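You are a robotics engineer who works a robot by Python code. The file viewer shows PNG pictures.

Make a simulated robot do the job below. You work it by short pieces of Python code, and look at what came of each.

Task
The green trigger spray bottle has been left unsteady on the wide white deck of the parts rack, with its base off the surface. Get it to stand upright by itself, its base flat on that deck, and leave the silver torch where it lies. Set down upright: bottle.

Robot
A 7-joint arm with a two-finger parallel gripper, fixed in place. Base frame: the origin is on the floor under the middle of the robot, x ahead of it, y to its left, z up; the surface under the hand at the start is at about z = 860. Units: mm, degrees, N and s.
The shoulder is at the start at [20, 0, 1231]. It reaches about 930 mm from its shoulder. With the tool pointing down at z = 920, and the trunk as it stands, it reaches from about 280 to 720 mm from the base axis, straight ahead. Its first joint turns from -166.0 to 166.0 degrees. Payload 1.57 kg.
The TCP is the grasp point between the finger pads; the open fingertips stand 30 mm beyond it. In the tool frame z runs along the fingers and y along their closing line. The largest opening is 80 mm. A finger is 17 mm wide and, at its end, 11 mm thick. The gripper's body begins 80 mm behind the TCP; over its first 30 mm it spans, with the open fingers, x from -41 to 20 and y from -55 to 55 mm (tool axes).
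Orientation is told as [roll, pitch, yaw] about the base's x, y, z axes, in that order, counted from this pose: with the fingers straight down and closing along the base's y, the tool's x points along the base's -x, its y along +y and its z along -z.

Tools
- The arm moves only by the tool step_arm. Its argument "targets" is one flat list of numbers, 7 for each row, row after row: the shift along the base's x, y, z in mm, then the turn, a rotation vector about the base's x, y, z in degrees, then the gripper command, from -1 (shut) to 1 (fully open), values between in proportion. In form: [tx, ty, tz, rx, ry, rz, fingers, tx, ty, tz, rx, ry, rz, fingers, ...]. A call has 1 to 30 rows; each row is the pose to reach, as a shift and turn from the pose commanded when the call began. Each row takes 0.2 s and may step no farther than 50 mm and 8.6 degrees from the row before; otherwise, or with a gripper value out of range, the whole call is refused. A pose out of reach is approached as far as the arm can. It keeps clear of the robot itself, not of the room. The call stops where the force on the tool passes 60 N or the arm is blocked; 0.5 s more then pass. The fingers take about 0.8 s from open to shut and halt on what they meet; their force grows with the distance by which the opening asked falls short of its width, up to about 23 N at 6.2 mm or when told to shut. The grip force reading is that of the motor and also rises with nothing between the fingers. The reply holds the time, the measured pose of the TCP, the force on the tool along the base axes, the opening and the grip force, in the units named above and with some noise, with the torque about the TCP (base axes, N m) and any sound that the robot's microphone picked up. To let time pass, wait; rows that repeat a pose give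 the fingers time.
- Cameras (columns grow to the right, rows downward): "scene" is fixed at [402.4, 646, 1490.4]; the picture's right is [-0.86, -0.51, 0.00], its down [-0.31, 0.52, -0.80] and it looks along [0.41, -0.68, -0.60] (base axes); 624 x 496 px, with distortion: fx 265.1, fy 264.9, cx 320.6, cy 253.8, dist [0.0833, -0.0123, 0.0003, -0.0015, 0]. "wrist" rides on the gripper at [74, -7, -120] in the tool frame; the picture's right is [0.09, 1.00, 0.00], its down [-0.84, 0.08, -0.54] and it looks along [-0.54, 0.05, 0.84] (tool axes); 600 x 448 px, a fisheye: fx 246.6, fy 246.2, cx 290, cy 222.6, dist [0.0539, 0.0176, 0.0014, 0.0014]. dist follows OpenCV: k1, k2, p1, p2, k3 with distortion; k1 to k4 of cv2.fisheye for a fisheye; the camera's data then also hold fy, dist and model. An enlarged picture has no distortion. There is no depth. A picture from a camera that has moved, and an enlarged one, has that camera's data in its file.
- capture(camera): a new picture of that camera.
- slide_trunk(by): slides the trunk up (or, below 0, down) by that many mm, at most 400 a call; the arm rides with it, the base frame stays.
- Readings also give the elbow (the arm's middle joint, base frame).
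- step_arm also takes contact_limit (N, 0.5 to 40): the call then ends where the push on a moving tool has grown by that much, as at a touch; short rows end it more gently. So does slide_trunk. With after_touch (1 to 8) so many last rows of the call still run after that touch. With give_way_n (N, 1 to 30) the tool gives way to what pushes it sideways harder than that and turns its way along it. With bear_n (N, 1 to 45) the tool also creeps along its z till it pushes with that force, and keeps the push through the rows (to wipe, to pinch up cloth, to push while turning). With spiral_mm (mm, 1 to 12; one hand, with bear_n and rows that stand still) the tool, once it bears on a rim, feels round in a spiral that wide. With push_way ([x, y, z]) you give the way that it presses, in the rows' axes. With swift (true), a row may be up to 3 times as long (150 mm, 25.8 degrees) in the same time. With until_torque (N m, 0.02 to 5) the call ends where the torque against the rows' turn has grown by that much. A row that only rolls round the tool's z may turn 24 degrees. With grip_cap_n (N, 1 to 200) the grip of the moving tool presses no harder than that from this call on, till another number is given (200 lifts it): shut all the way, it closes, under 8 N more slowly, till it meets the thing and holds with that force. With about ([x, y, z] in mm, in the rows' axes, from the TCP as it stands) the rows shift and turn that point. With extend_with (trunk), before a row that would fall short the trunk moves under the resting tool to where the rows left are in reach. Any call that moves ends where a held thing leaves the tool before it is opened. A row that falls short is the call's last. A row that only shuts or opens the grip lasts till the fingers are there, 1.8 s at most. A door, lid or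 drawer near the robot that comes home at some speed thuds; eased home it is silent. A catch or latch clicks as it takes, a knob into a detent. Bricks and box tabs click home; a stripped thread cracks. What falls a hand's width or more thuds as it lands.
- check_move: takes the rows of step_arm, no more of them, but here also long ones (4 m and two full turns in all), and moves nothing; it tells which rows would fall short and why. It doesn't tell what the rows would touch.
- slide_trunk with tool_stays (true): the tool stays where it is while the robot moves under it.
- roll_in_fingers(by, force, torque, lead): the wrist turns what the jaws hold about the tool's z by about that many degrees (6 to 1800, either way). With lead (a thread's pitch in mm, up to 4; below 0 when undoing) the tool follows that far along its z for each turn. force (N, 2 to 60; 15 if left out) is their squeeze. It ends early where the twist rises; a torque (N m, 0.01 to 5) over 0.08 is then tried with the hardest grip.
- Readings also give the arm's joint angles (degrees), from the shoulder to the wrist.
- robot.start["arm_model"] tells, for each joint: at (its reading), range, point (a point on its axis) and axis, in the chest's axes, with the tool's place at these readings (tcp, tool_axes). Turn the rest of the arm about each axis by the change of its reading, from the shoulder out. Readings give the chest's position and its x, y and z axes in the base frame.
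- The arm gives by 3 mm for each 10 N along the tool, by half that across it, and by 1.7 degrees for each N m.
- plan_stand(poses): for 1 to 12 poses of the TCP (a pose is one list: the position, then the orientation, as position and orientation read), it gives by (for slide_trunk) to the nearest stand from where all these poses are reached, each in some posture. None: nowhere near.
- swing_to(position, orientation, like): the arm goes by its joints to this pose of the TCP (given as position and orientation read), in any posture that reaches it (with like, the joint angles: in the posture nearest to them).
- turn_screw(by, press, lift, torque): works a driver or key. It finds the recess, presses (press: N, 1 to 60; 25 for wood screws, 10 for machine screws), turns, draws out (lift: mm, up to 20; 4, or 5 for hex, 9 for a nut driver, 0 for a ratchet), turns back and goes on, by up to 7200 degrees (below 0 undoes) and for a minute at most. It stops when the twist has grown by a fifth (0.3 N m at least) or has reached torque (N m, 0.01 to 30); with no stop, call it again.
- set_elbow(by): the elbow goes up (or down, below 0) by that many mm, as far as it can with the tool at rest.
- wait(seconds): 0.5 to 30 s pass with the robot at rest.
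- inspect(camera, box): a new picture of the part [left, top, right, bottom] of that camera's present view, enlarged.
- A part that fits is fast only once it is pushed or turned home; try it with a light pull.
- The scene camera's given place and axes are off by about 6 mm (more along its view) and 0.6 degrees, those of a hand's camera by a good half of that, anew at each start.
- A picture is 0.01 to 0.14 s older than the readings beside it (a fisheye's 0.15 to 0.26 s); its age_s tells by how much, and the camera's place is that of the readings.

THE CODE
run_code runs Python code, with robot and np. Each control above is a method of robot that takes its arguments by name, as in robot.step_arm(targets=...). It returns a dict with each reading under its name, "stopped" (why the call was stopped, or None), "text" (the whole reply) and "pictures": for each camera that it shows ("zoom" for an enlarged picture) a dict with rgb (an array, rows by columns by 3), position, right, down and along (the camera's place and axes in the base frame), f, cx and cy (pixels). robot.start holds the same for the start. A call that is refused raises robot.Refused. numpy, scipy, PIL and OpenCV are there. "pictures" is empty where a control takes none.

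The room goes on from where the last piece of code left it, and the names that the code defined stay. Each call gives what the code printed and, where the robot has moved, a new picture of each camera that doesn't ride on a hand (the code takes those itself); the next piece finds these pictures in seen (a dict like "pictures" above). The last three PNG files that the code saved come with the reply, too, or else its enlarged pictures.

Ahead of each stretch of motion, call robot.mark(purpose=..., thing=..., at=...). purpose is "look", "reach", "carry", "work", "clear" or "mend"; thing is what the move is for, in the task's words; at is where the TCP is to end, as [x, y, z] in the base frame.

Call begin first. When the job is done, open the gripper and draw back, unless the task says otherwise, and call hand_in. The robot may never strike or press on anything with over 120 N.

Request:
begin()

```text
The code runs in /workdir/runs/start0.
t: 0.0
position: [462.0, -170.8, 1166.8]
orientation: [-0.1, 0.1, 0.0]
contact_force: [0.5, 0.3, 0.3]
ft_torque: [0.02, 0.02, 0.0]
grip_width: 79.9
finger_force: 0.1
joint angles: [26.1, 22.8, 6.3, 100.5, -2.9, 56.9, -18.8]
elbow: [175.6, -72.1, 1547.3]
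trunk travel left (down, up): [-411.0, 69.0]
chest position: [-0.6, -0.2, 1229.5]
chest axes: [[1.0, 0.0, 0.0], [0.0, 1.0, 0.0], [0.0, 0.0, 1.0]]
at 0 s; pictures: scene
```

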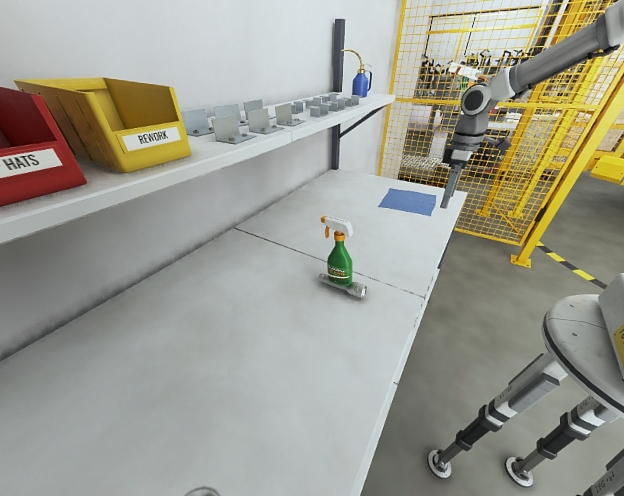

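```python
print(robot.start.keys())
print(robot.start['text'] if 'text' in robot.start else '')
print(robot.start['arm_model'])
from PIL import Image
r=robot.inspect(camera='scene',box=[290,205,400,315])
z0=r['pictures']['zoom']
print({k:v for k,v in z0.items() if k!='rgb'}, z0['rgb'].shape)
Image.fromarray(z0['rgb']).save('z0.png')
r=robot.capture(camera='wrist')
w0=r['pictures']['wrist']
print({k:v for k,v in w0.items() if k!='rgb'})
Image.fromarray(w0['rgb']).save('w0.png')
```

```text
dict_keys(['stopped', 'text', 't', 'position', 'orientation', 'contact_force', 'ft_torque', 'grip_width', 'finger_force', 'joint angles', 'elbow', 'trunk travel left (down, up)', 'chest position', 'chest axes', 'pictures', 'arm_model'])
t: 0.0
position: [462.0, -170.8, 1166.8]
orientation: [-0.1, 0.1, 0.0]
contact_force: [0.5, 0.3, 0.3]
ft_torque: [0.02, 0.02, 0.0]
grip_width: 79.9
finger_force: 0.1
joint angles: [26.1, 22.8, 6.3, 100.5, -2.9, 56.9, -18.8]
elbow: [175.6, -72.1, 1547.3]
trunk travel left (down, up): [-411.0, 69.0]
chest position: [-0.6, -0.2, 1229.5]
chest axes: [[1.0, 0.0, 0.0], [0.0, 1.0, 0.0], [0.0, 0.0, 1.0]]
{'at': [26.13, 22.8, 6.27, 100.5, -2.9, 56.85, -18.77], 'range': [[-164.0, 164.0], [-84.0, 118.0], [-147.0, 147.0], [2.0, 147.0], [-164.0, 164.0], [-115.0, 115.0], [-172.0, 172.0]], 'point': [[20.0, 0.0, -140.0], [20.0, 0.0, 0.0], [57.6, -18.4, 99.6], [175.0, -71.9, 318.7], [278.4, -108.9, 287.8], [461.7, -171.2, 161.4], [461.7, -171.2, 91.4]], 'axis': [[0.0, 0.0, -1.0], [0.4405, 0.8978, 0.0], [0.3479, -0.1707, 0.9218], [0.3475, 0.9367, 0.0423], [0.7927, -0.2694, -0.5468], [0.3217, 0.9468, -0.0001], [0.0, -0.0001, -1.0]], 'slides': [False, False, False, False, False, False, False], 'tcp': [461.7, -171.2, -63.6], 'tool_axes': [[-1.0, 0.0, 0.0], [0.0, 1.0, -0.0001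], [0.0, -0.0001, -1.0]]}
{'position': array([ 402.4,  646. , 1490.4]), 'right': array([-0.8583, -0.5132,  0.    ]), 'down': array([-0.3093,  0.5172, -0.798 ]), 'along': array([ 0.4095, -0.6849, -0.6027]), 'f': 1201.3, 'cx': 202.4, 'cy': 220.4, 'age_s': 0.108} (497, 624, 3)
{'position': array([ 388.5, -177.6, 1286.5]), 'right': array([-9.380e-02,  9.955e-01, -1.000e-04]), 'down': array([0.8366, 0.0789, 0.5421]), 'along': array([ 0.5397,  0.0507, -0.8403]), 'f': 246.6, 'cx': 290.0, 'cy': 222.6, 'fy': 246.2, 'dist': array([0.0539, 0.0176, 0.0014, 0.0014]), 'model': 'fisheye', 'age_s': 0.224}
at 0 s; pictures: z0.png, w0.png
```

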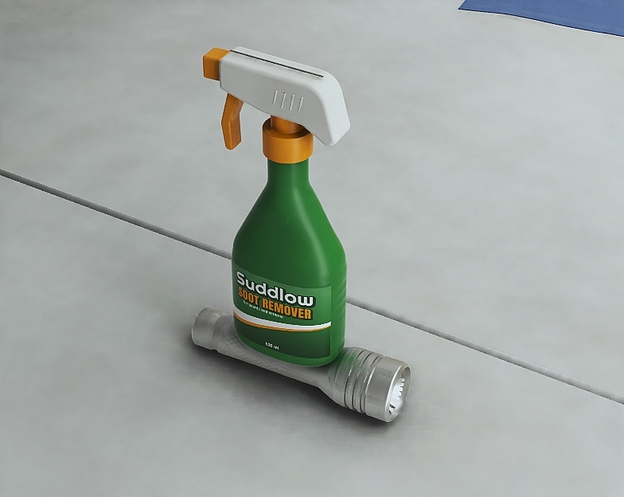

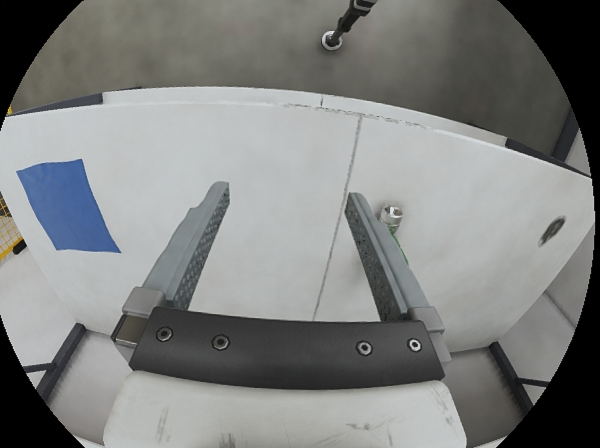

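```python
import cv2
def ray(p,u,v):
    if 'dist' in p and p.get('dist') is not None:
        K=np.array([[p['f'],0,p['cx']],[0,p.get('fy',p['f']),p['cy']],[0,0,1.]])
        pt=np.array([[[u,v]]],float)
        if p.get('model')=='fisheye':
            x,y=cv2.fisheye.undistortPoints(pt,K,np.array(p['dist'],float))[0,0]
        else:
            x,y=cv2.undistortPoints(pt,K,np.array(p['dist'],float))[0,0]
    else:
        x,y=(u-p['cx'])/p['f'],(v-p['cy'])/p['f']
    d=x*np.array(p['right'])+y*np.array(p['down'])+np.array(p['along'])
    return np.array(p['position'],float),d/np.linalg.norm(d)
def onz(p,u,v,z):
    o,d=ray(p,u,v); return o+d*(z-o[2])/d[2]
def tri(*obs):
    A=np.zeros((3,3));b=np.zeros(3);rs=[]
    for p,u,v in obs:
        o,d=ray(p,u,v);M=np.eye(3)-np.outer(d,d);A+=M;b+=M@o;rs.append((o,d))
    X=np.linalg.solve(A,b)
    return X,[round(float(np.linalg.norm(np.cross(X-o,d))),1) for o,d in rs]
def proj(p,X):
    X=np.atleast_2d(np.array(X,float))-np.array(p['position'])
    c=np.stack([X@np.array(p['right']),X@np.array(p['down']),X@np.array(p['along'])],1)
    if 'dist' in p and p.get('dist') is not None:
        K=np.array([[p['f'],0,p['cx']],[0,p.get('fy',p['f']),p['cy']],[0,0,1.]])
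        if p.get('model')=='fisheye':
            return cv2.fisheye.projectPoints(c[None],np.zeros(3),np.zeros(3),K,np.array(p['dist'],float))[0][0]
        return cv2.projectPoints(c,np.zeros(3),np.zeros(3),K,np.array(p['dist'],float))[0][:,0]
    return np.stack([p['cx']+p['f']*c[:,0]/c[:,2],p['cy']+p['f']*c[:,1]/c[:,2]],1)
np.set_printoptions(precision=1,suppress=True)
print('torch head',onz(z0,398,392,880),'tail',onz(z0,200,327,874))
print('wrist torch head',onz(w0,392,212,880))
print(tri((z0,398,392),(w0,393,211)))
r=robot.inspect(camera='scene',box=[308,250,378,306]); z1=r['pictures']['zoom']; Image.fromarray(z1['rgb']).save('z1.png')
r=robot.inspect(camera='scene',box=[305,207,375,263]); z2=r['pictures']['zoom']; Image.fromarray(z2['rgb']).save('z2.png')
r=robot.inspect(camera='wrist',box=[340,185,460,305]); z3=r['pictures']['zoom']; Image.fromarray(z3['rgb']).save('z3.png')
```

```text
torch head [594.5  54.4 880. ] tail [753.6  62.1 874. ]
wrist torch head [605.2  47.9 880. ]
(array([599.4,  50.2, 877.8]), [4.0, 4.0])
at 0 s; pictures: z1.png, z2.png, z3.png
```

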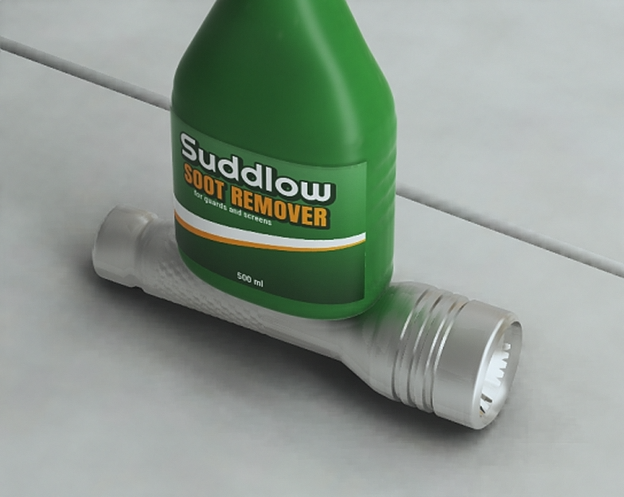

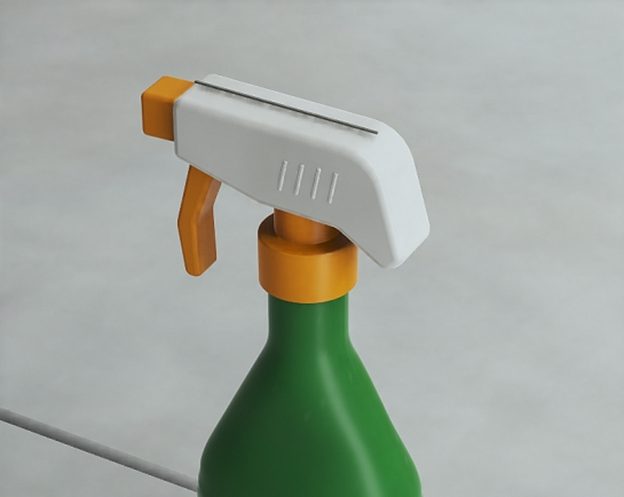

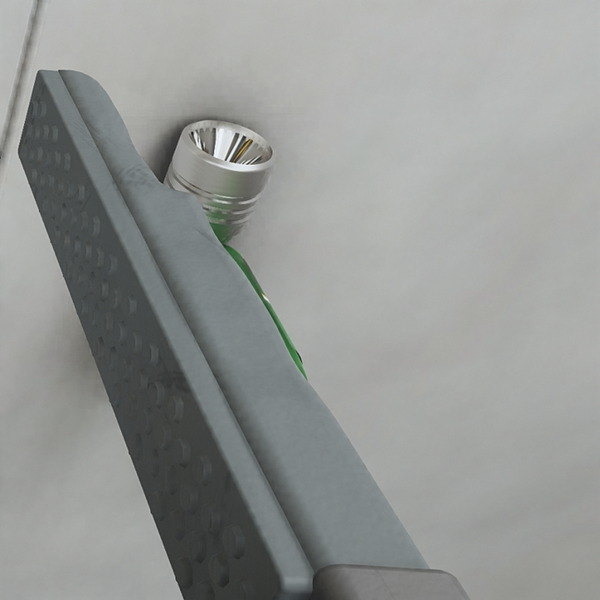

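```python
def ony(p,u,v,y):
    o,d=ray(p,u,v); return o+d*(y-o[1])/d[1]
for y in (55,40,20):
    print('y',y)
    for n,(p,u,v) in dict(nozzle=(z2,155,105),top_front=(z2,196,82),top_back=(z2,377,132),collar=(z2,308,255),tail=(z2,410,250),trig=(z2,200,272),base=(z1,283,275)).items():
        X=ony(p,u,v,y); print(n,X,proj(w0,X))
```

```text
y 55
nozzle [ 750.2   55.  1101.4] [[406.  351.9]]
top_front [ 734.7   55.  1114.4] [[412.2 354.1]]
top_back [ 669.1   55.  1115.3] [[431.  332.5]]
collar [ 691.    55.  1061.9] [[413.1 313.1]]
tail [ 654.7   55.  1076. ] [[425.7 305.8]]
trig [ 731.9   55.  1041.2] [[400.1 317.8]]
base [681.7  55.  885.6] [[385.  244.1]]
y 40
nozzle [ 759.    40.  1091.5] [[394.9 350. ]]
top_front [ 743.1   40.  1104.9] [[400.6 352.3]]
top_back [ 675.9   40.  1105.8] [[418.3 330.4]]
collar [ 698.3   40.  1051. ] [[401.6 310.9]]
tail [ 661.1   40.  1065.5] [[413.4 303.5]]
trig [ 740.3   40.  1029.8] [[389.5 315.8]]
base [688.8  40.  870.3] [[375.8 242. ]]
y 20
nozzle [ 770.8   20.  1078.3] [[380.4 347.5]]
top_front [ 754.4   20.  1092.2] [[385.6 349.7]]
top_back [ 684.9   20.  1093.1] [[401.9 327.5]]
collar [ 708.1   20.  1036.5] [[386.8 308. ]]
tail [ 669.6   20.  1051.4] [[397.5 300.3]]
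trig [ 751.4   20.  1014.6] [[375.8 313.1]]
base [698.3  20.  849.8] [[364.  239.4]]
at 0 s; pictures: none, as the robot has not moved
```

```python
s0=robot.start['pictures']['scene']
for uv in [(0,360),(234,228),(330,170),(467,192),(424,297),(352,490)]:
    print(uv,onz(s0,*uv,860))
yy=onz(s0,330,170,860)[1]
c=ony(s0,395,96,yy); print('shelf corner',c)
for uv in [(0,218),(292,133)]: print(onz(s0,*uv,c[2]))
print(robot.check_move(targets=[150,215,20,0,0,0,1, 228,220,-10,0,0,0,1, 228,220,-90,0,0,0,1, 228,220,-50,0,0,0,1,200,100,-120,0,0,0,1])['text'])
```

```text
(0, 360) [1278.5  696.   860. ]
(234, 228) [1261.8  -36.2  860. ]
(330, 170) [1254.8 -902.9  860. ]
(467, 192) [ 428.1 -969.9  860. ]
(424, 297) [427.5 -43.3 860. ]
(352, 490) [427.4 495.1 860. ]
shelf corner [ 890.4 -902.9 1295.5]
[ 944.9  576.4 1295.5]
[ 911.   -40.6 1295.5]
every row is in reach
at 0 s; pictures: scene
```

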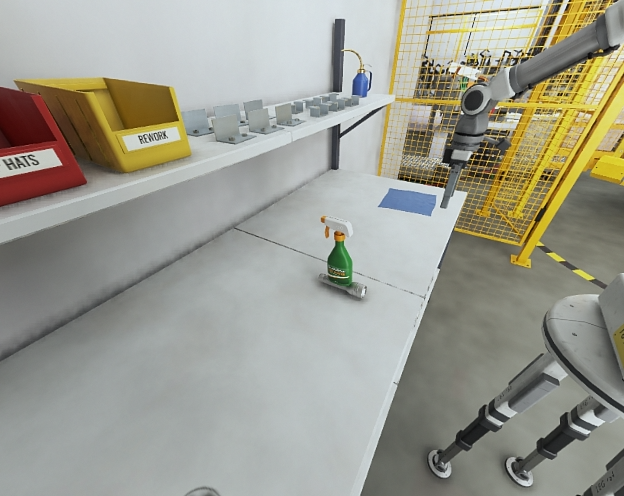

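```python
from scipy.spatial.transform import Rotation as Rot
def rows(d,rv=(0,0,0),g0=1,g1=None,n=8):
    if g1 is None: g1=g0
    out=[]
    for i in range(1,n+1):
        s=i/n; s=s*s*(3-2*s)
        out+=list(np.array(d,float)*s)+list(np.array(rv,float)*s)+[g0+(g1-g0)*s]
    return [float(x) for x in out]
cmd=np.array([462.0,-170.8,1166.8])
tgt=np.array([640,45,1175.])
robot.mark(purpose='reach',thing='green trigger spray bottle',at=tgt.tolist())
r=robot.step_arm(targets=rows(tgt-cmd,n=10)); cmd=tgt
print(r['text'])
w1=robot.capture(camera='wrist')['pictures']['wrist']; Image.fromarray(w1['rgb']).save('w1.png')
z4=robot.inspect(camera='wrist',box=[220,110,380,280])['pictures']['zoom']; Image.fromarray(z4['rgb']).save('z4.png')
```

```text
t: 2.5
position: [637.0, 45.6, 1173.0]
orientation: [-0.2, 0.2, 0.0]
contact_force: [0.3, -0.6, -0.4]
ft_torque: [0.01, 0.03, -0.02]
grip_width: 79.9
finger_force: 0.0
joint angles: [-0.1, 46.3, 8.4, 59.3, -6.3, 74.9, 7.5]
elbow: [302.2, 5.3, 1454.9]
joints allow a turn about the tool's z of: [180.0, -200.0]
trunk travel left (down, up): [-411.0, 69.0]
chest position: [-0.5, -0.1, 1229.5]
chest axes: [[1.0, 0.0, -0.0001], [0.0, 1.0, -0.0001], [0.0001, 0.0001, 1.0]]
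at 2 s; pictures: scene, w1.png, z4.png
```

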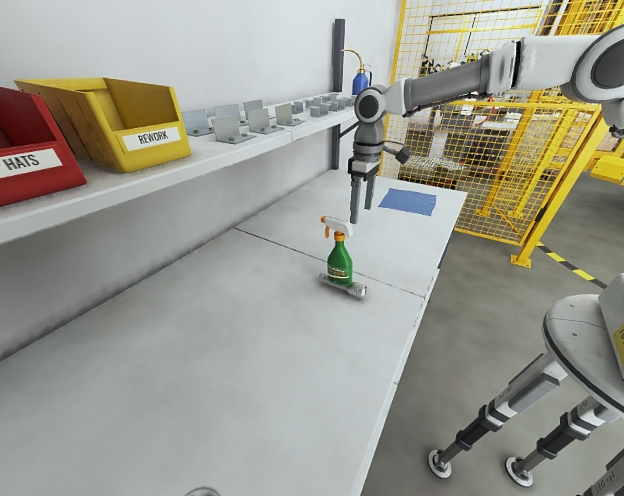

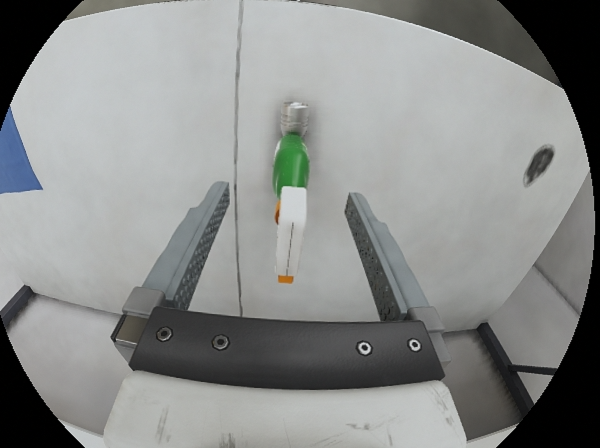

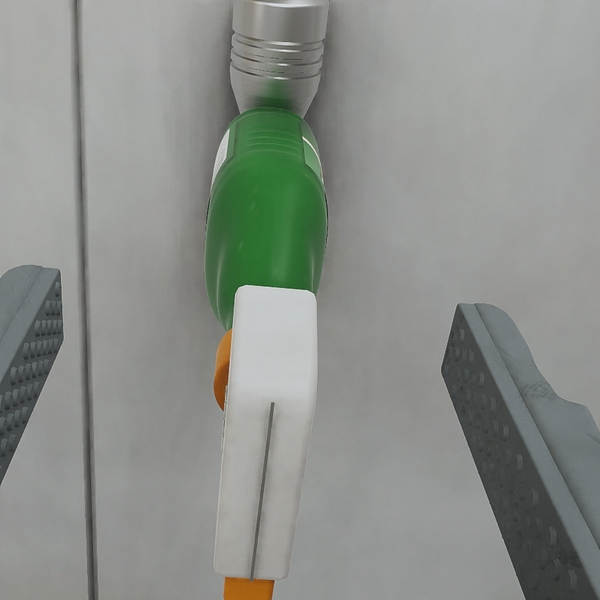

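```python
print({k:v for k,v in z4.items() if k!='rgb'})
r=robot.capture(camera='wrist'); w1=r['pictures']['wrist']; print(r['text'])
z5=robot.inspect(camera='wrist',box=[235,175,345,295])['pictures']['zoom']; Image.fromarray(z5['rgb']).save('z5.png')
z6=robot.inspect(camera='wrist',box=[238,90,348,205])['pictures']['zoom']; Image.fromarray(z6['rgb']).save('z6.png')
z7=robot.inspect(camera='scene',box=[300,150,410,250])['pictures']['zoom']; Image.fromarray(z7['rgb']).save('z7.png')
print('back',tri((z4,273,403),(z2,377,132)))
print('front',tri((z4,252,578),(z2,195,82)))
```

```text
{'position': array([ 564.3,   38.6, 1294.1]), 'right': array([-0.1,  1. , -0. ]), 'down': array([0.8, 0.1, 0.5]), 'along': array([ 0.5,  0. , -0.8]), 'f': 798.9, 'cx': 262.2, 'cy': 403.3, 'age_s': 0.205}
taken
back (array([ 673.9,   51.6, 1115. ]), [3.7, 3.7])
front (array([ 738.9,   51.9, 1114.6]), [3.1, 3.1])
at 2 s; pictures: z5.png, z6.png, z7.png
```

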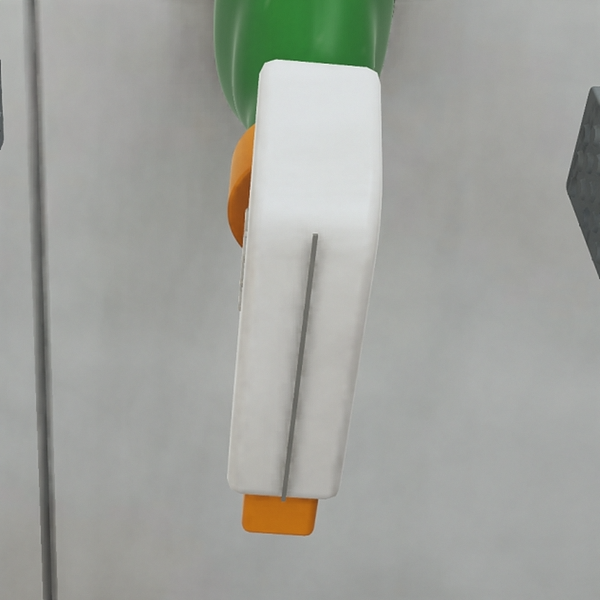

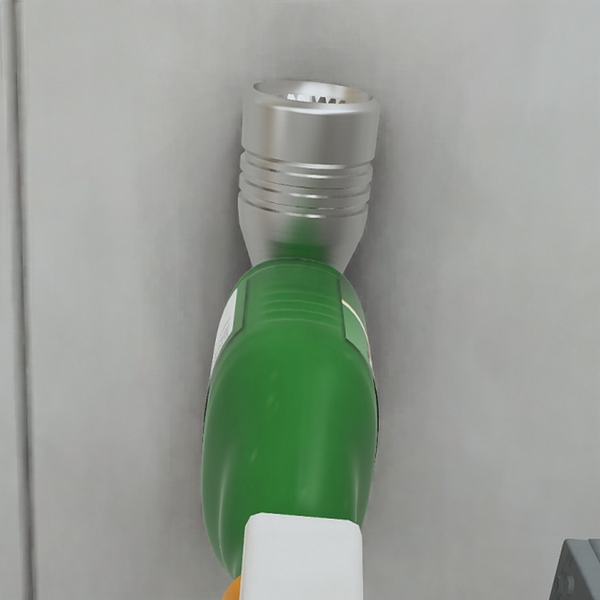

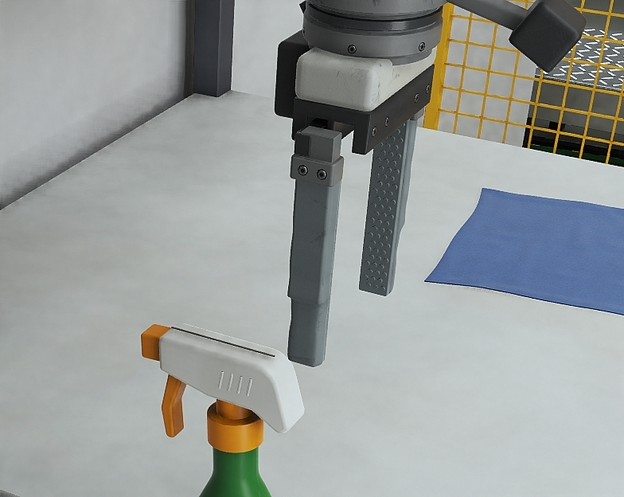

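```python
np.set_printoptions(precision=2,suppress=True)
print(w1['position'],w1['right'],w1['down'],w1['along'])
Rc=np.array([[0.0938,0.9955,0],[-0.8366,0.0789,-0.5421],[-0.5397,0.0507,0.8403]])
def toolpose(w):
    W=np.array([w['right'],w['down'],w['along']])
    R=W.T@Rc
    return np.array(w['position'])-R@np.array([74,-7,-120.]),R
tcp,R=toolpose(w1); print(tcp,R)
print('fingers scene pred',proj(z7,[tcp+[0,-40,-30],tcp+[0,51,-30]]),'obs (372.5,292.5),(302,363)')
print('fingers wrist pred',proj(z4,[tcp+R@np.array(v) for v in ([8.5,-40,30],[-8.5,-40,30],[8.5,40,30],[-8.5,40,30])]),'obs (60,269),(63,338),(458,304),(442,372)')
for n,(p,u,v) in dict(lineback=(z5,315,234),linefront=(z5,284,498)).items():
    for z in (1110,1115,1120): print(n,z,onz(p,u,v,z))
print('width',onz(z5,243,280,1110),onz(z5,376,285,1110))
print('torch head',onz(z6,241,130,882),onz(z6,378,140,882))
print('base near',onz(z6,296,260,893))
```

```text
[ 564.3   38.6 1294.1] [-0.09  1.   -0.  ] [0.84 0.08 0.54] [ 0.54  0.05 -0.84]
[ 637.97   45.35 1173.89] [[-1.  0. -0.]
 [ 0.  1. -0.]
 [ 0. -0. -1.]]
fingers scene pred [[367.38 286.86]
 [296.8  357.97]] obs (372.5,292.5),(302,363)
fingers wrist pred [[ 67.15 257.6 ]
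 [ 70.19 332.78]
 [460.44 291.96]
 [442.56 363.56]] obs (60,269),(63,338),(458,304),(442,372)
lineback 1110 [ 681.16   52.08 1110.  ]
lineback 1115 [ 677.99   51.71 1115.  ]
lineback 1120 [ 674.82   51.35 1120.  ]
linefront 1110 [ 748.46   52.13 1110.  ]
linefront 1115 [ 743.46   51.77 1115.  ]
linefront 1120 [ 738.46   51.4  1120.  ]
width [ 692.65   39.61 1110.  ] [ 691.45   64.67 1110.  ]
torch head [615.53  28.89 882.  ] [614.33  73.82 882.  ]
base near [652.03  50.44 893.  ]
at 2 s; pictures: none, as the robot has not moved
```

```python
off=np.array([3.5,0,2.4])
def green_edges(z,rowsv):
    im=z['rgb'].astype(float); g=im[...,1]-(im[...,0]+im[...,2])/2
    out=[]
    for v in rowsv:
        idx=np.where(g[v]>18)[0]
        if len(idx): out.append((v,idx.min(),idx.max()))
    return out
for z,rv in ((z2,range(310,490,20)),(z1,range(10,270,15))):
    for v,a,b in green_edges(z,rv):
        X=ony(z,(a+b)/2,v,52)+off
        print(v,a,b,X,round((b-a)/z['f']*((X-z['position'])@z['along']),1))
```

```text
310 270 348 [ 694.54   52.   1040.37] 26.4
330 270 348 [ 694.14   52.   1032.24] 26.6
350 270 355 [ 692.41   52.   1024.51] 29.1
370 259 366 [ 692.    52.  1016.2] 36.9
390 246 376 [ 692.16   52.   1007.57] 45.1
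410 233 386 [692.32  52.   998.83] 53.4
430 219 396 [692.68  52.   989.9 ] 62.2
450 209 407 [692.06  52.   981.24] 70.0
470 202 417 [691.04  52.   972.63] 76.4
10 217 350 [ 692.42   52.   1006.94] 46.1
25 206 357 [ 692.87   52.   1000.27] 52.6
40 195 365 [693.14  52.   993.6 ] 59.5
55 187 373 [692.83  52.   987.1 ] 65.4
70 180 381 [692.32  52.   980.62] 71.0
85 176 389 [691.22  52.   974.31] 75.5
100 173 394 [690.5  52.  967.8] 78.7
115 172 396 [689.97  52.   961.14] 80.1
130 172 397 [689.44  52.   954.43] 80.9
145 173 396 [689.1   52.   947.57] 80.5
160 174 396 [688.56  52.   940.73] 80.5
175 175 395 [688.21  52.   933.74] 80.2
190 178 395 [687.26  52.   926.95] 79.4
205 184 394 [685.89  52.   920.28] 77.2
220 209 394 [680.47  52.   915.4 ] 68.1
235 271 394 [667.66  52.   913.92] 45.0
250 180 393 [685.82  52.   898.05] 79.5
265 187 393 [684.01  52.   891.33] 77.2
at 2 s; pictures: none, as the robot has not moved
```

```python
print('collar top',ony(z2,308,232,52)+off,'head bottom',ony(z2,300,217,64.5)+off,'trigger rear',ony(z2,221,185,52)+off)
goal=np.array([698.8,52.5,1108.])
d=goal-tcp
T=rows(d,(0,3.3,0),1,0.4,n=8)
print(robot.check_move(targets=T)['text'])
robot.mark(purpose='reach',thing='green trigger spray bottle',at=goal.tolist())
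r=robot.step_arm(targets=T); print(r['text'])
w2=robot.capture(camera='wrist')['pictures']['wrist']; Image.fromarray(w2['rgb']).save('w2.png')
z8=robot.inspect(camera='wrist',box=[200,140,380,320])['pictures']['zoom']; Image.fromarray(z8['rgb']).save('z8.png')
z9=robot.inspect(camera='scene',box=[295,190,385,270])['pictures']['zoom']; Image.fromarray(z9['rgb']).save('z9.png')
print(toolpose(w2)[0])
```

```text
collar top [ 696.4    52.   1071.04] head bottom [ 693.43   64.5  1084.63] trigger rear [ 729.63   52.   1078.77]
every row is in reach
t: 4.4
position: [699.8, 51.7, 1110.5]
orientation: [0.2, 3.2, 0.0]
contact_force: [-0.2, -0.8, -0.4]
ft_torque: [0.0, -0.01, 0.0]
grip_width: 57.0
finger_force: 0.1
joint angles: [-3.1, 72.6, 7.6, 18.5, -6.7, 92.2, 5.5]
elbow: [371.5, 22.9, 1308.3]
joints allow a turn about the tool's z of: [170.0, -180.0]
trunk travel left (down, up): [-411.0, 69.0]
chest position: [-0.7, -0.2, 1229.5]
chest axes: [[1.0, 0.0, 0.0001], [0.0, 1.0, 0.0], [-0.0001, 0.0, 1.0]]
[ 699.83   53.41 1109.12]
at 4 s; pictures: scene, w2.png, z8.png, z9.png
```

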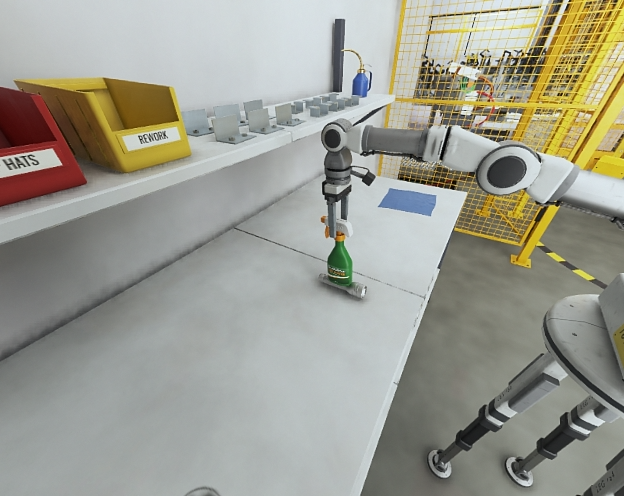

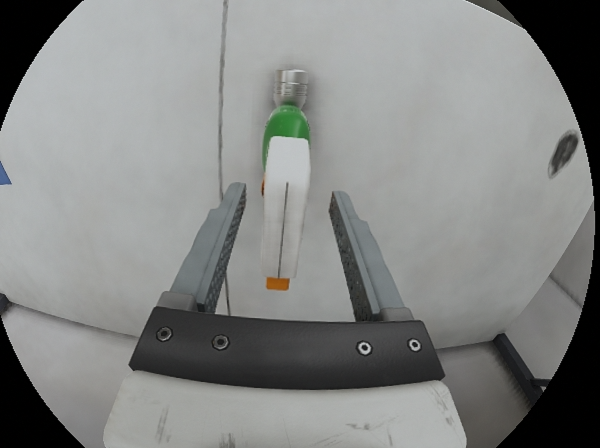

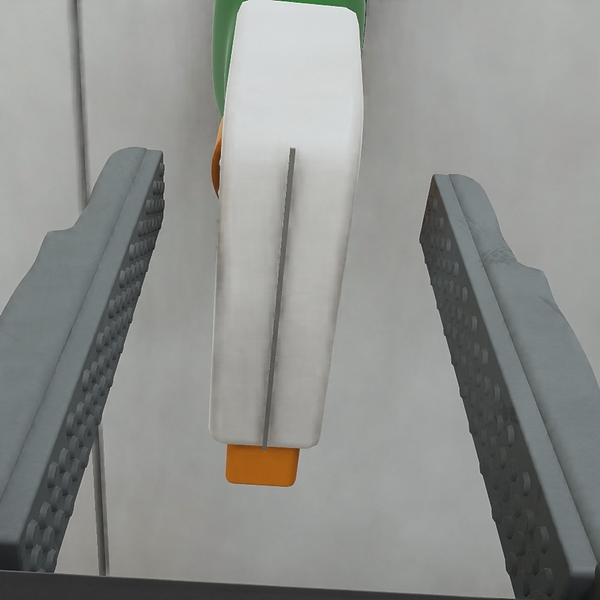

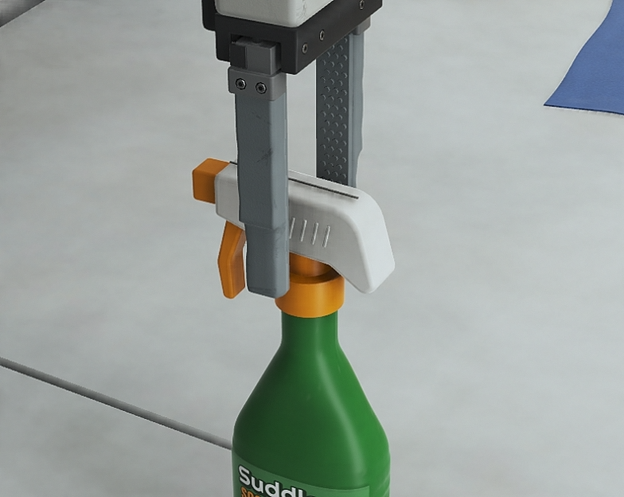

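```python
tcp,R=toolpose(w2)
def intool(z,u,v,zt):
    o,d=ray(z,u,v); o=R.T@(o-tcp); d=R.T@d
    return o+d*(zt-o[2])/d[2]
print('tips',intool(z8,163,151,30),intool(z8,434,174,30))
print('line',intool(z8,292,149,-6),intool(z8,265,448,-8))
print('back',tri((z8,292,149),(z5,315,234)),'front',tri((z8,265,448),(z5,284,498)))
print(z8['position'],w2['position'])
```

```text
tips [  5.87 -29.96  30.  ] [ 5.99 28.74 30.  ]
line [24.53 -3.61 -6.  ] [-41.52  -3.36  -8.  ]
back (array([ 673.23,   50.36, 1122.7 ]), [0.8, 0.8]) front (array([ 712.05,   49.16, 1146.67]), [0.3, 0.3])
[ 632.6   45.9 1233. ] [ 632.6   45.9 1233. ]
at 4 s; pictures: none, as the robot has not moved
```

```python
def intoolx(z,u,v,xt):
    o,d=ray(z,u,v); o=R.T@(o-tcp); d=R.T@d
    return o+d*(xt-o[0])/d[0]
for uv in [(163,151),(92,345),(20,540),(434,174),(497,368),(560,562)]:
    print(uv,intoolx(z8,*uv,6.5))
for i in range(3):
    w=robot.capture(camera='wrist')['pictures']['wrist']; print(toolpose(w)[0])
z10=robot.inspect(camera='wrist',box=[225,165,355,295])['pictures']['zoom']; Image.fromarray(z10['rgb']).save('z10.png')
```

```text
(163, 151) [  6.5  -29.75  28.61]
(92, 345) [  6.5  -29.52 -37.45]
(20, 540) [  6.5  -29.48 -69.64]
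(434, 174) [ 6.5  28.48 28.88]
(497, 368) [  6.5   27.88 -35.93]
(560, 562) [  6.5   27.58 -68.32]
[ 699.83   53.41 1109.12]
[ 699.83   53.41 1109.12]
[ 699.83   53.41 1109.12]
at 4 s; pictures: z10.png
```

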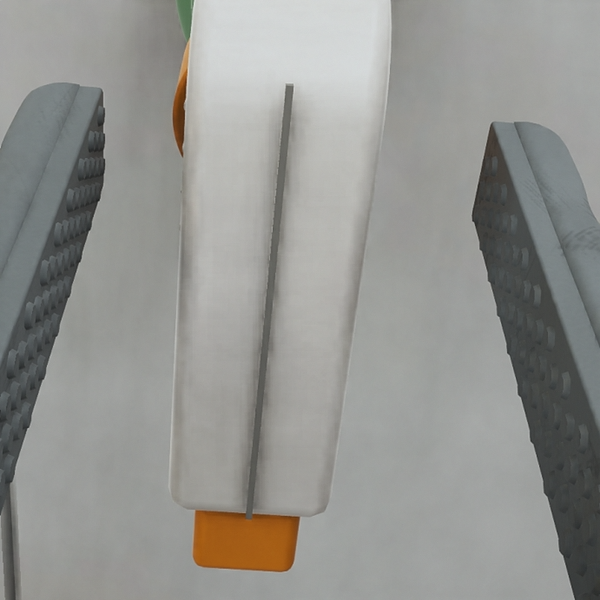

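```python
robot.mark(purpose='reach',thing='green trigger spray bottle',at=[699,51,1108.5])
T=[-0.5,-1.5,-0.3,0,0,0,0.15, -0.8,-2.5,-0.6,0,0,0,-0.1, -0.8,-2.5,-0.6,0,0,0,-0.3, -0.8,-2.5,-0.6,0,0,0,-1]
r=robot.step_arm(targets=T); print(r['text'])
w3=robot.capture(camera='wrist')['pictures']['wrist']; Image.fromarray(w3['rgb']).save('w3.png')
z11=robot.inspect(camera='scene',box=[290,205,400,315])['pictures']['zoom']; Image.fromarray(z11['rgb']).save('z11.png')
print(toolpose(w3)[0])
```

```text
t: 6.0
position: [700.3, 50.3, 1107.6]
orientation: [0.1, 3.2, 0.0]
contact_force: [1.1, -0.1, 1.5]
mean force: [0.29, -0.43, 0.18]
ft_torque: [-0.09, 0.0, 0.01]
grip_width: 23.8
finger_force: 22.9
joint angles: [-2.8, 71.8, 7.6, 20.4, -6.8, 91.1, 5.3]
elbow: [371.8, 19.9, 1311.2]
joints allow a turn about the tool's z of: [170.0, -180.0]
trunk travel left (down, up): [-411.0, 69.0]
chest position: [-0.5, -0.2, 1229.4]
chest axes: [[1.0, 0.0, -0.0001], [0.0, 1.0, 0.0], [0.0001, 0.0, 1.0]]
[ 700.36   50.44 1107.96]
at 6 s; pictures: scene, w3.png, z11.png
```

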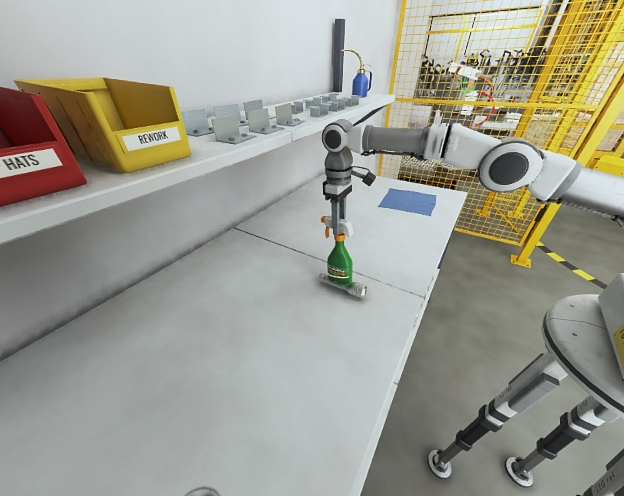

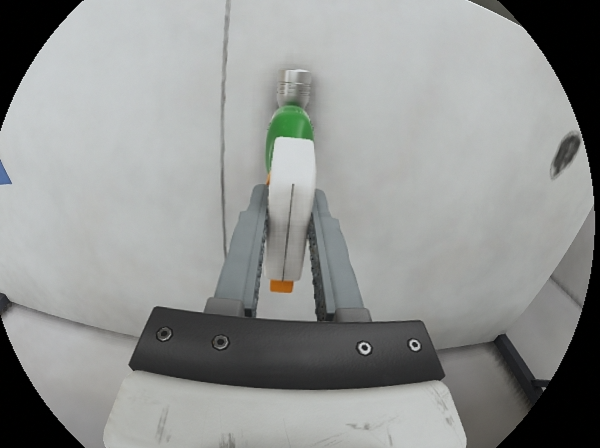

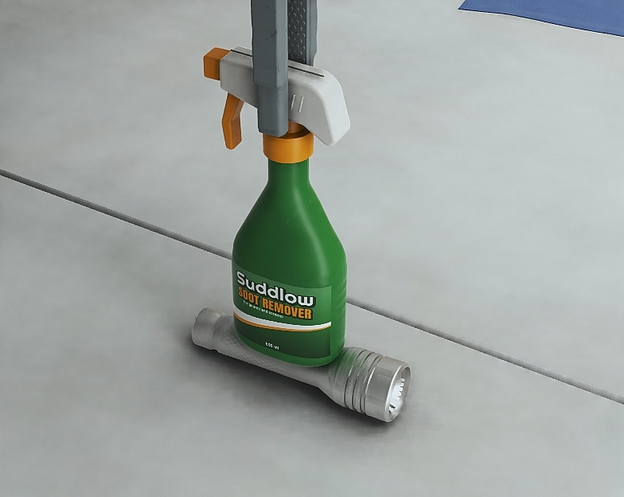

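```python
P=[(0,0,4,0),(0,0,14,-0.2),(-3,3,26,-0.8),(-10,18,33,-1.6),(-20,43,33,-2.4),(-30,70,27,-3.0),(-37,92,15,-3.3),(-40,102,2,-3.3),(-40,105,-7,-3.3),(-40,105,-10,-3.3)]
T=[float(x) for p in P for x in (p[0],p[1],p[2],0,p[3],0,-1)]
c=robot.check_move(targets=T)['text']; print(c)
if 'every row is in reach' in c:
    robot.mark(purpose='carry',thing='green trigger spray bottle',at=[660,155,1078])
    r=robot.step_arm(targets=T); print(r['text'])
    w4=robot.capture(camera='wrist')['pictures']['wrist']; Image.fromarray(w4['rgb']).save('w4.png')
    z12=robot.inspect(camera='scene',box=[270,225,400,345])['pictures']['zoom']; Image.fromarray(z12['rgb']).save('z12.png')
    print(toolpose(w4)[0])
```

```text
every row is in reach
t: 7.9
position: [659.1, 151.4, 1109.9]
orientation: [0.2, 0.1, 0.0]
contact_force: [-0.4, 0.3, -1.0]
ft_torque: [-0.01, -0.02, -0.01]
grip_width: 0.0
finger_force: 18.2
joint angles: [-10.2, 57.4, 7.5, 48.8, -6.5, 74.3, 16.0]
elbow: [335.3, 61.4, 1394.7]
joints allow a turn about the tool's z of: [170.0, -200.0]
trunk travel left (down, up): [-411.0, 69.0]
chest position: [-0.5, -0.1, 1229.5]
chest axes: [[1.0, 0.0, -0.0001], [0.0, 1.0, -0.0001], [0.0001, 0.0001, 1.0]]
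stopped in row 9: the held thing left the tool; the commanded pose is now the measured one
[ 660.61  151.55 1109.99]
at 8 s; pictures: scene, w4.png, z12.png
```

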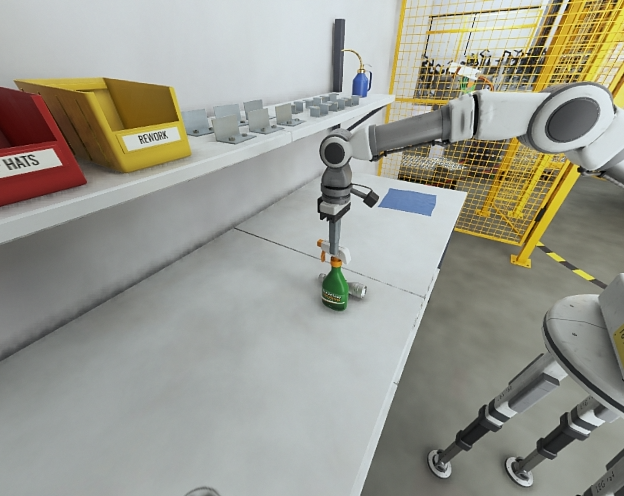

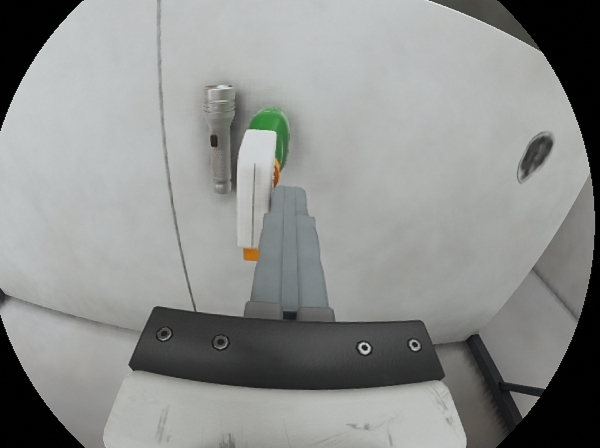

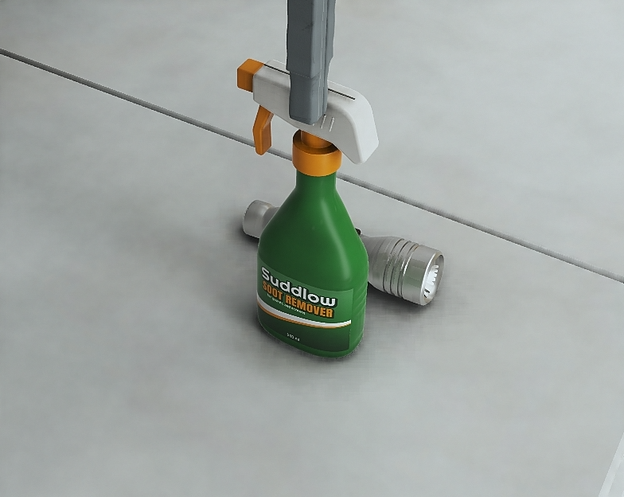

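```python
r=robot.capture(camera='wrist'); w5=r['pictures']['wrist']
z13=robot.inspect(camera='wrist',box=[160,70,360,280])['pictures']['zoom']; Image.fromarray(z13['rgb']).save('z13.png')
z14=robot.inspect(camera='scene',box=[287,232,392,316])['pictures']['zoom']; Image.fromarray(z14['rgb']).save('z14.png')
z15=robot.inspect(camera='wrist',box=[210,150,330,270])['pictures']['zoom']; Image.fromarray(z15['rgb']).save('z15.png')
print(toolpose(w5)[0])
```

```text
[ 660.51  151.51 1110.11]
at 9 s; pictures: z13.png, z14.png, z15.png
```

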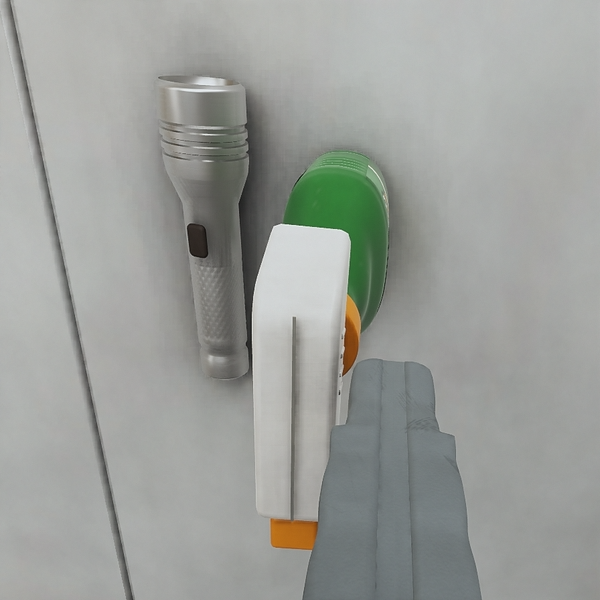

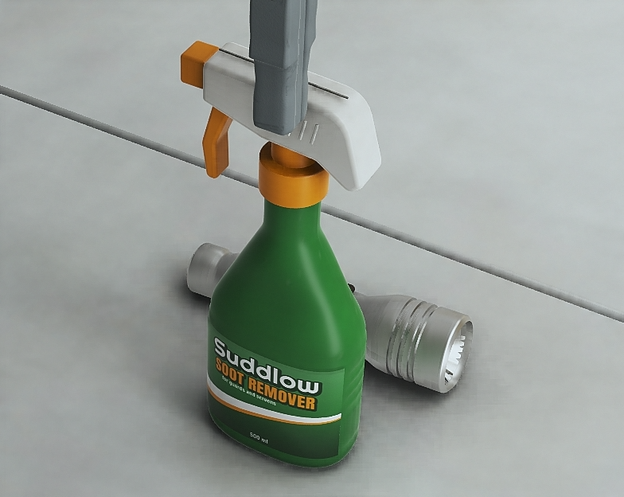

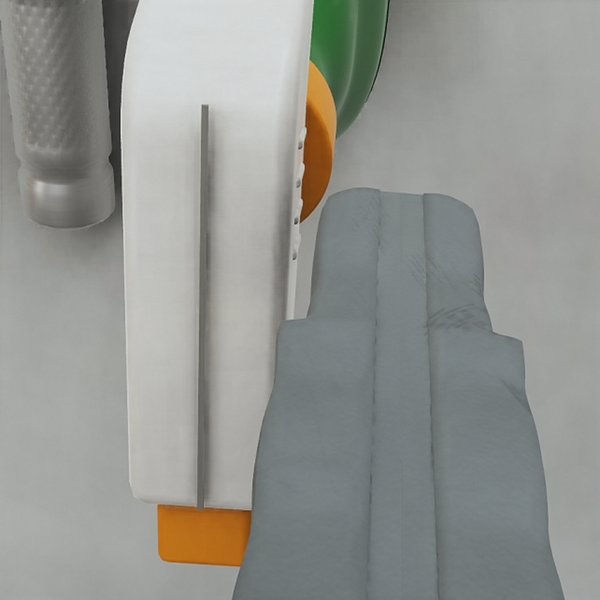

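```python
def cs(z):
    z=dict(z); z['position']=np.array(z['position'])+off; return z
def cw(z):
    z=dict(z); z['position']=np.array(z['position'])-2.4*np.array(z['down'])+0.75*np.array(z['right']); return z
B=tri((cw(z15),205,105),(cs(z14),348,98)); F=tri((cw(z15),200,508),(cs(z14),219,49))
print('now',B,F,np.degrees(np.arctan2(F[0][2]-B[0][2],F[0][0]-B[0][0])))
B0=tri((cw(z5),315,234),(cs(z2),377,132)); F0=tri((cw(z5),284,498),(cs(z2),195,82))
print('before',B0,F0,np.degrees(np.arctan2(F0[0][2]-B0[0][2],F0[0][0]-B0[0][0])))
yb=(B[0][1]+F[0][1])/2
print('base near',onz(cw(z13),346,151,862))
for v,a,b in green_edges(z14,range(215,440,15)):
    print(v,a,b,ony(cs(z14),(a+b)/2,v,yb))
print('torch head now',onz(cw(z13),159,105,882),onz(cw(z13),246,112,882),'before',onz(cw(z6),241,130,882),onz(cw(z6),378,140,882))
print('torch tail',onz(cw(z13),224,366,874))
```

```text
now (array([ 641.19,  124.46, 1081.02]), [0.1, 0.1]) (array([ 707.84,  124.22, 1083.82]), [0.2, 0.2]) 2.4051136528921435
before (array([ 674.17,   52.08, 1115.97]), [0.2, 0.2]) (array([ 740.12,   52.23, 1114.97]), [0.0, 0.0]) -0.8746739010199195
base near [626.07 122.75 862.  ]
215 266 320 [ 665.83  124.34 1001.93]
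230 265 322 [665.18 124.34 992.67]
245 254 330 [665.62 124.34 982.79]
260 243 337 [666.33 124.34 972.62]
275 229 343 [668.18 124.34 961.76]
290 220 351 [668.09 124.34 951.64]
305 213 359 [667.43 124.34 941.63]
320 212 364 [665.91 124.34 931.89]
335 209 366 [665.8  124.34 921.31]
350 209 365 [665.68 124.34 910.56]
365 210 364 [665.28 124.34 899.78]
380 215 363 [663.7  124.34 889.46]
395 231 361 [659.16 124.34 880.6 ]
410 271 360 [647.32 124.34 875.68]
425 223 358 [661.5  124.34 856.14]
torch head now [611.71  28.47 882.  ] [610.7   72.26 882.  ] before [613.29  29.48 882.  ] [612.09  74.27 882.  ]
torch tail [758.57  50.34 874.  ]
at 9 s; pictures: none, as the robot has not moved
```

```python
P=[(0,3,4,-1),(-2,8,17,-1),(-8,12,38,-1),(-22,15,62,-0.6),(-42,17,82,-0.1),(-62,18,94,0.4),(-75,18,99,0.8),(-80,18,100,1)]
T=[float(x) for p in P for x in (p[0],p[1],p[2],0,0,0,p[3])]
robot.mark(purpose='clear',thing='green trigger spray bottle',at=[580.5,169.5,1210])
r=robot.step_arm(targets=T); print(r['text'])
w6=robot.capture(camera='wrist')['pictures']['wrist']; Image.fromarray(w6['rgb']).save('w6.png')
z16=robot.inspect(camera='scene',box=[287,232,392,316])['pictures']['zoom']; Image.fromarray(z16['rgb']).save('z16.png')
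z17=robot.inspect(camera='wrist',box=[185,120,335,270])['pictures']['zoom']; Image.fromarray(z17['rgb']).save('z17.png')
print(green_edges(z14,[215,230,335,365]),green_edges(z16,[215,230,335,365]))
```

```text
t: 10.6
position: [579.2, 170.0, 1211.0]
orientation: [-0.1, 0.2, 0.0]
contact_force: [0.1, 0.9, 0.4]
ft_torque: [0.03, -0.01, 0.01]
grip_width: 79.8
finger_force: 0.1
joint angles: [-12.3, 38.3, 8.1, 67.3, -5.3, 75.1, 20.1]
elbow: [263.6, 56.5, 1490.7]
joints allow a turn about the tool's z of: [170.0, -210.0]
trunk travel left (down, up): [-411.0, 69.0]
chest position: [-0.6, -0.2, 1229.5]
chest axes: [[1.0, 0.0, -0.0001], [0.0, 1.0, 0.0], [0.0001, 0.0, 1.0]]
[(215, np.int64(266), np.int64(320)), (230, np.int64(265), np.int64(322)), (335, np.int64(209), np.int64(366)), (365, np.int64(210), np.int64(364))] [(215, np.int64(266), np.int64(320)), (230, np.int64(264), np.int64(322)), (335, np.int64(209), np.int64(366)), (365, np.int64(210), np.int64(364))]
at 11 s; pictures: scene, w6.png, z16.png, z17.png
```

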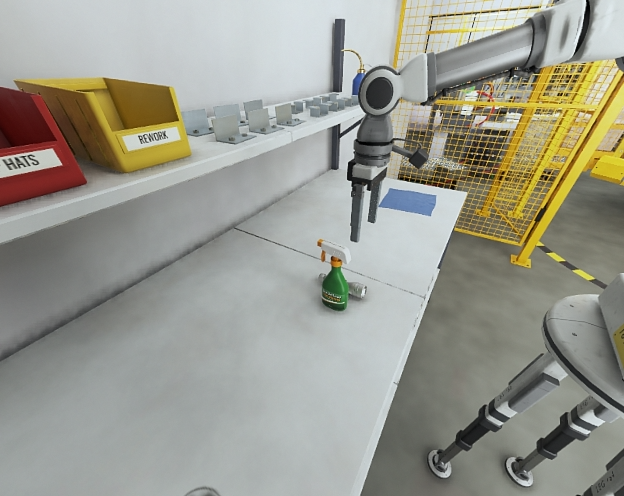

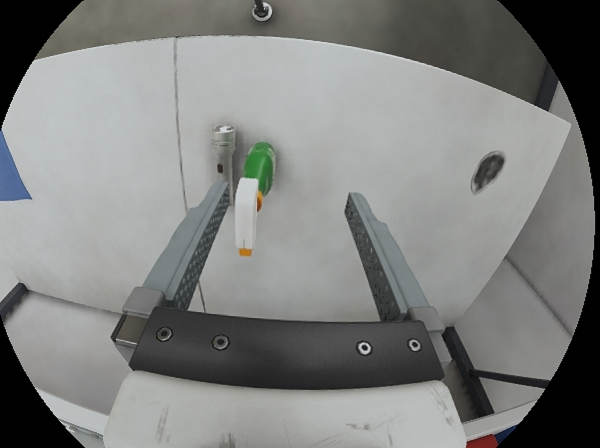

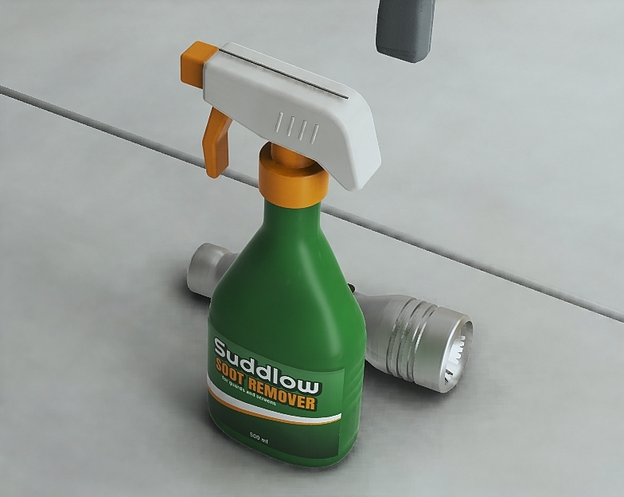

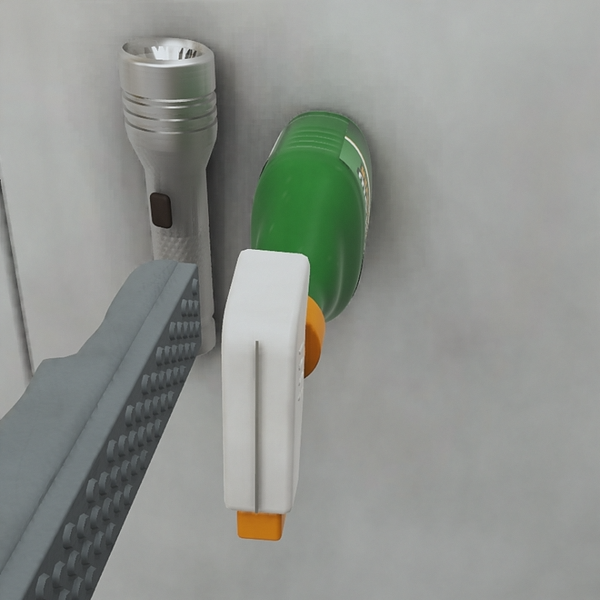

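Request:
hand_in()

```text
Handed in.
```

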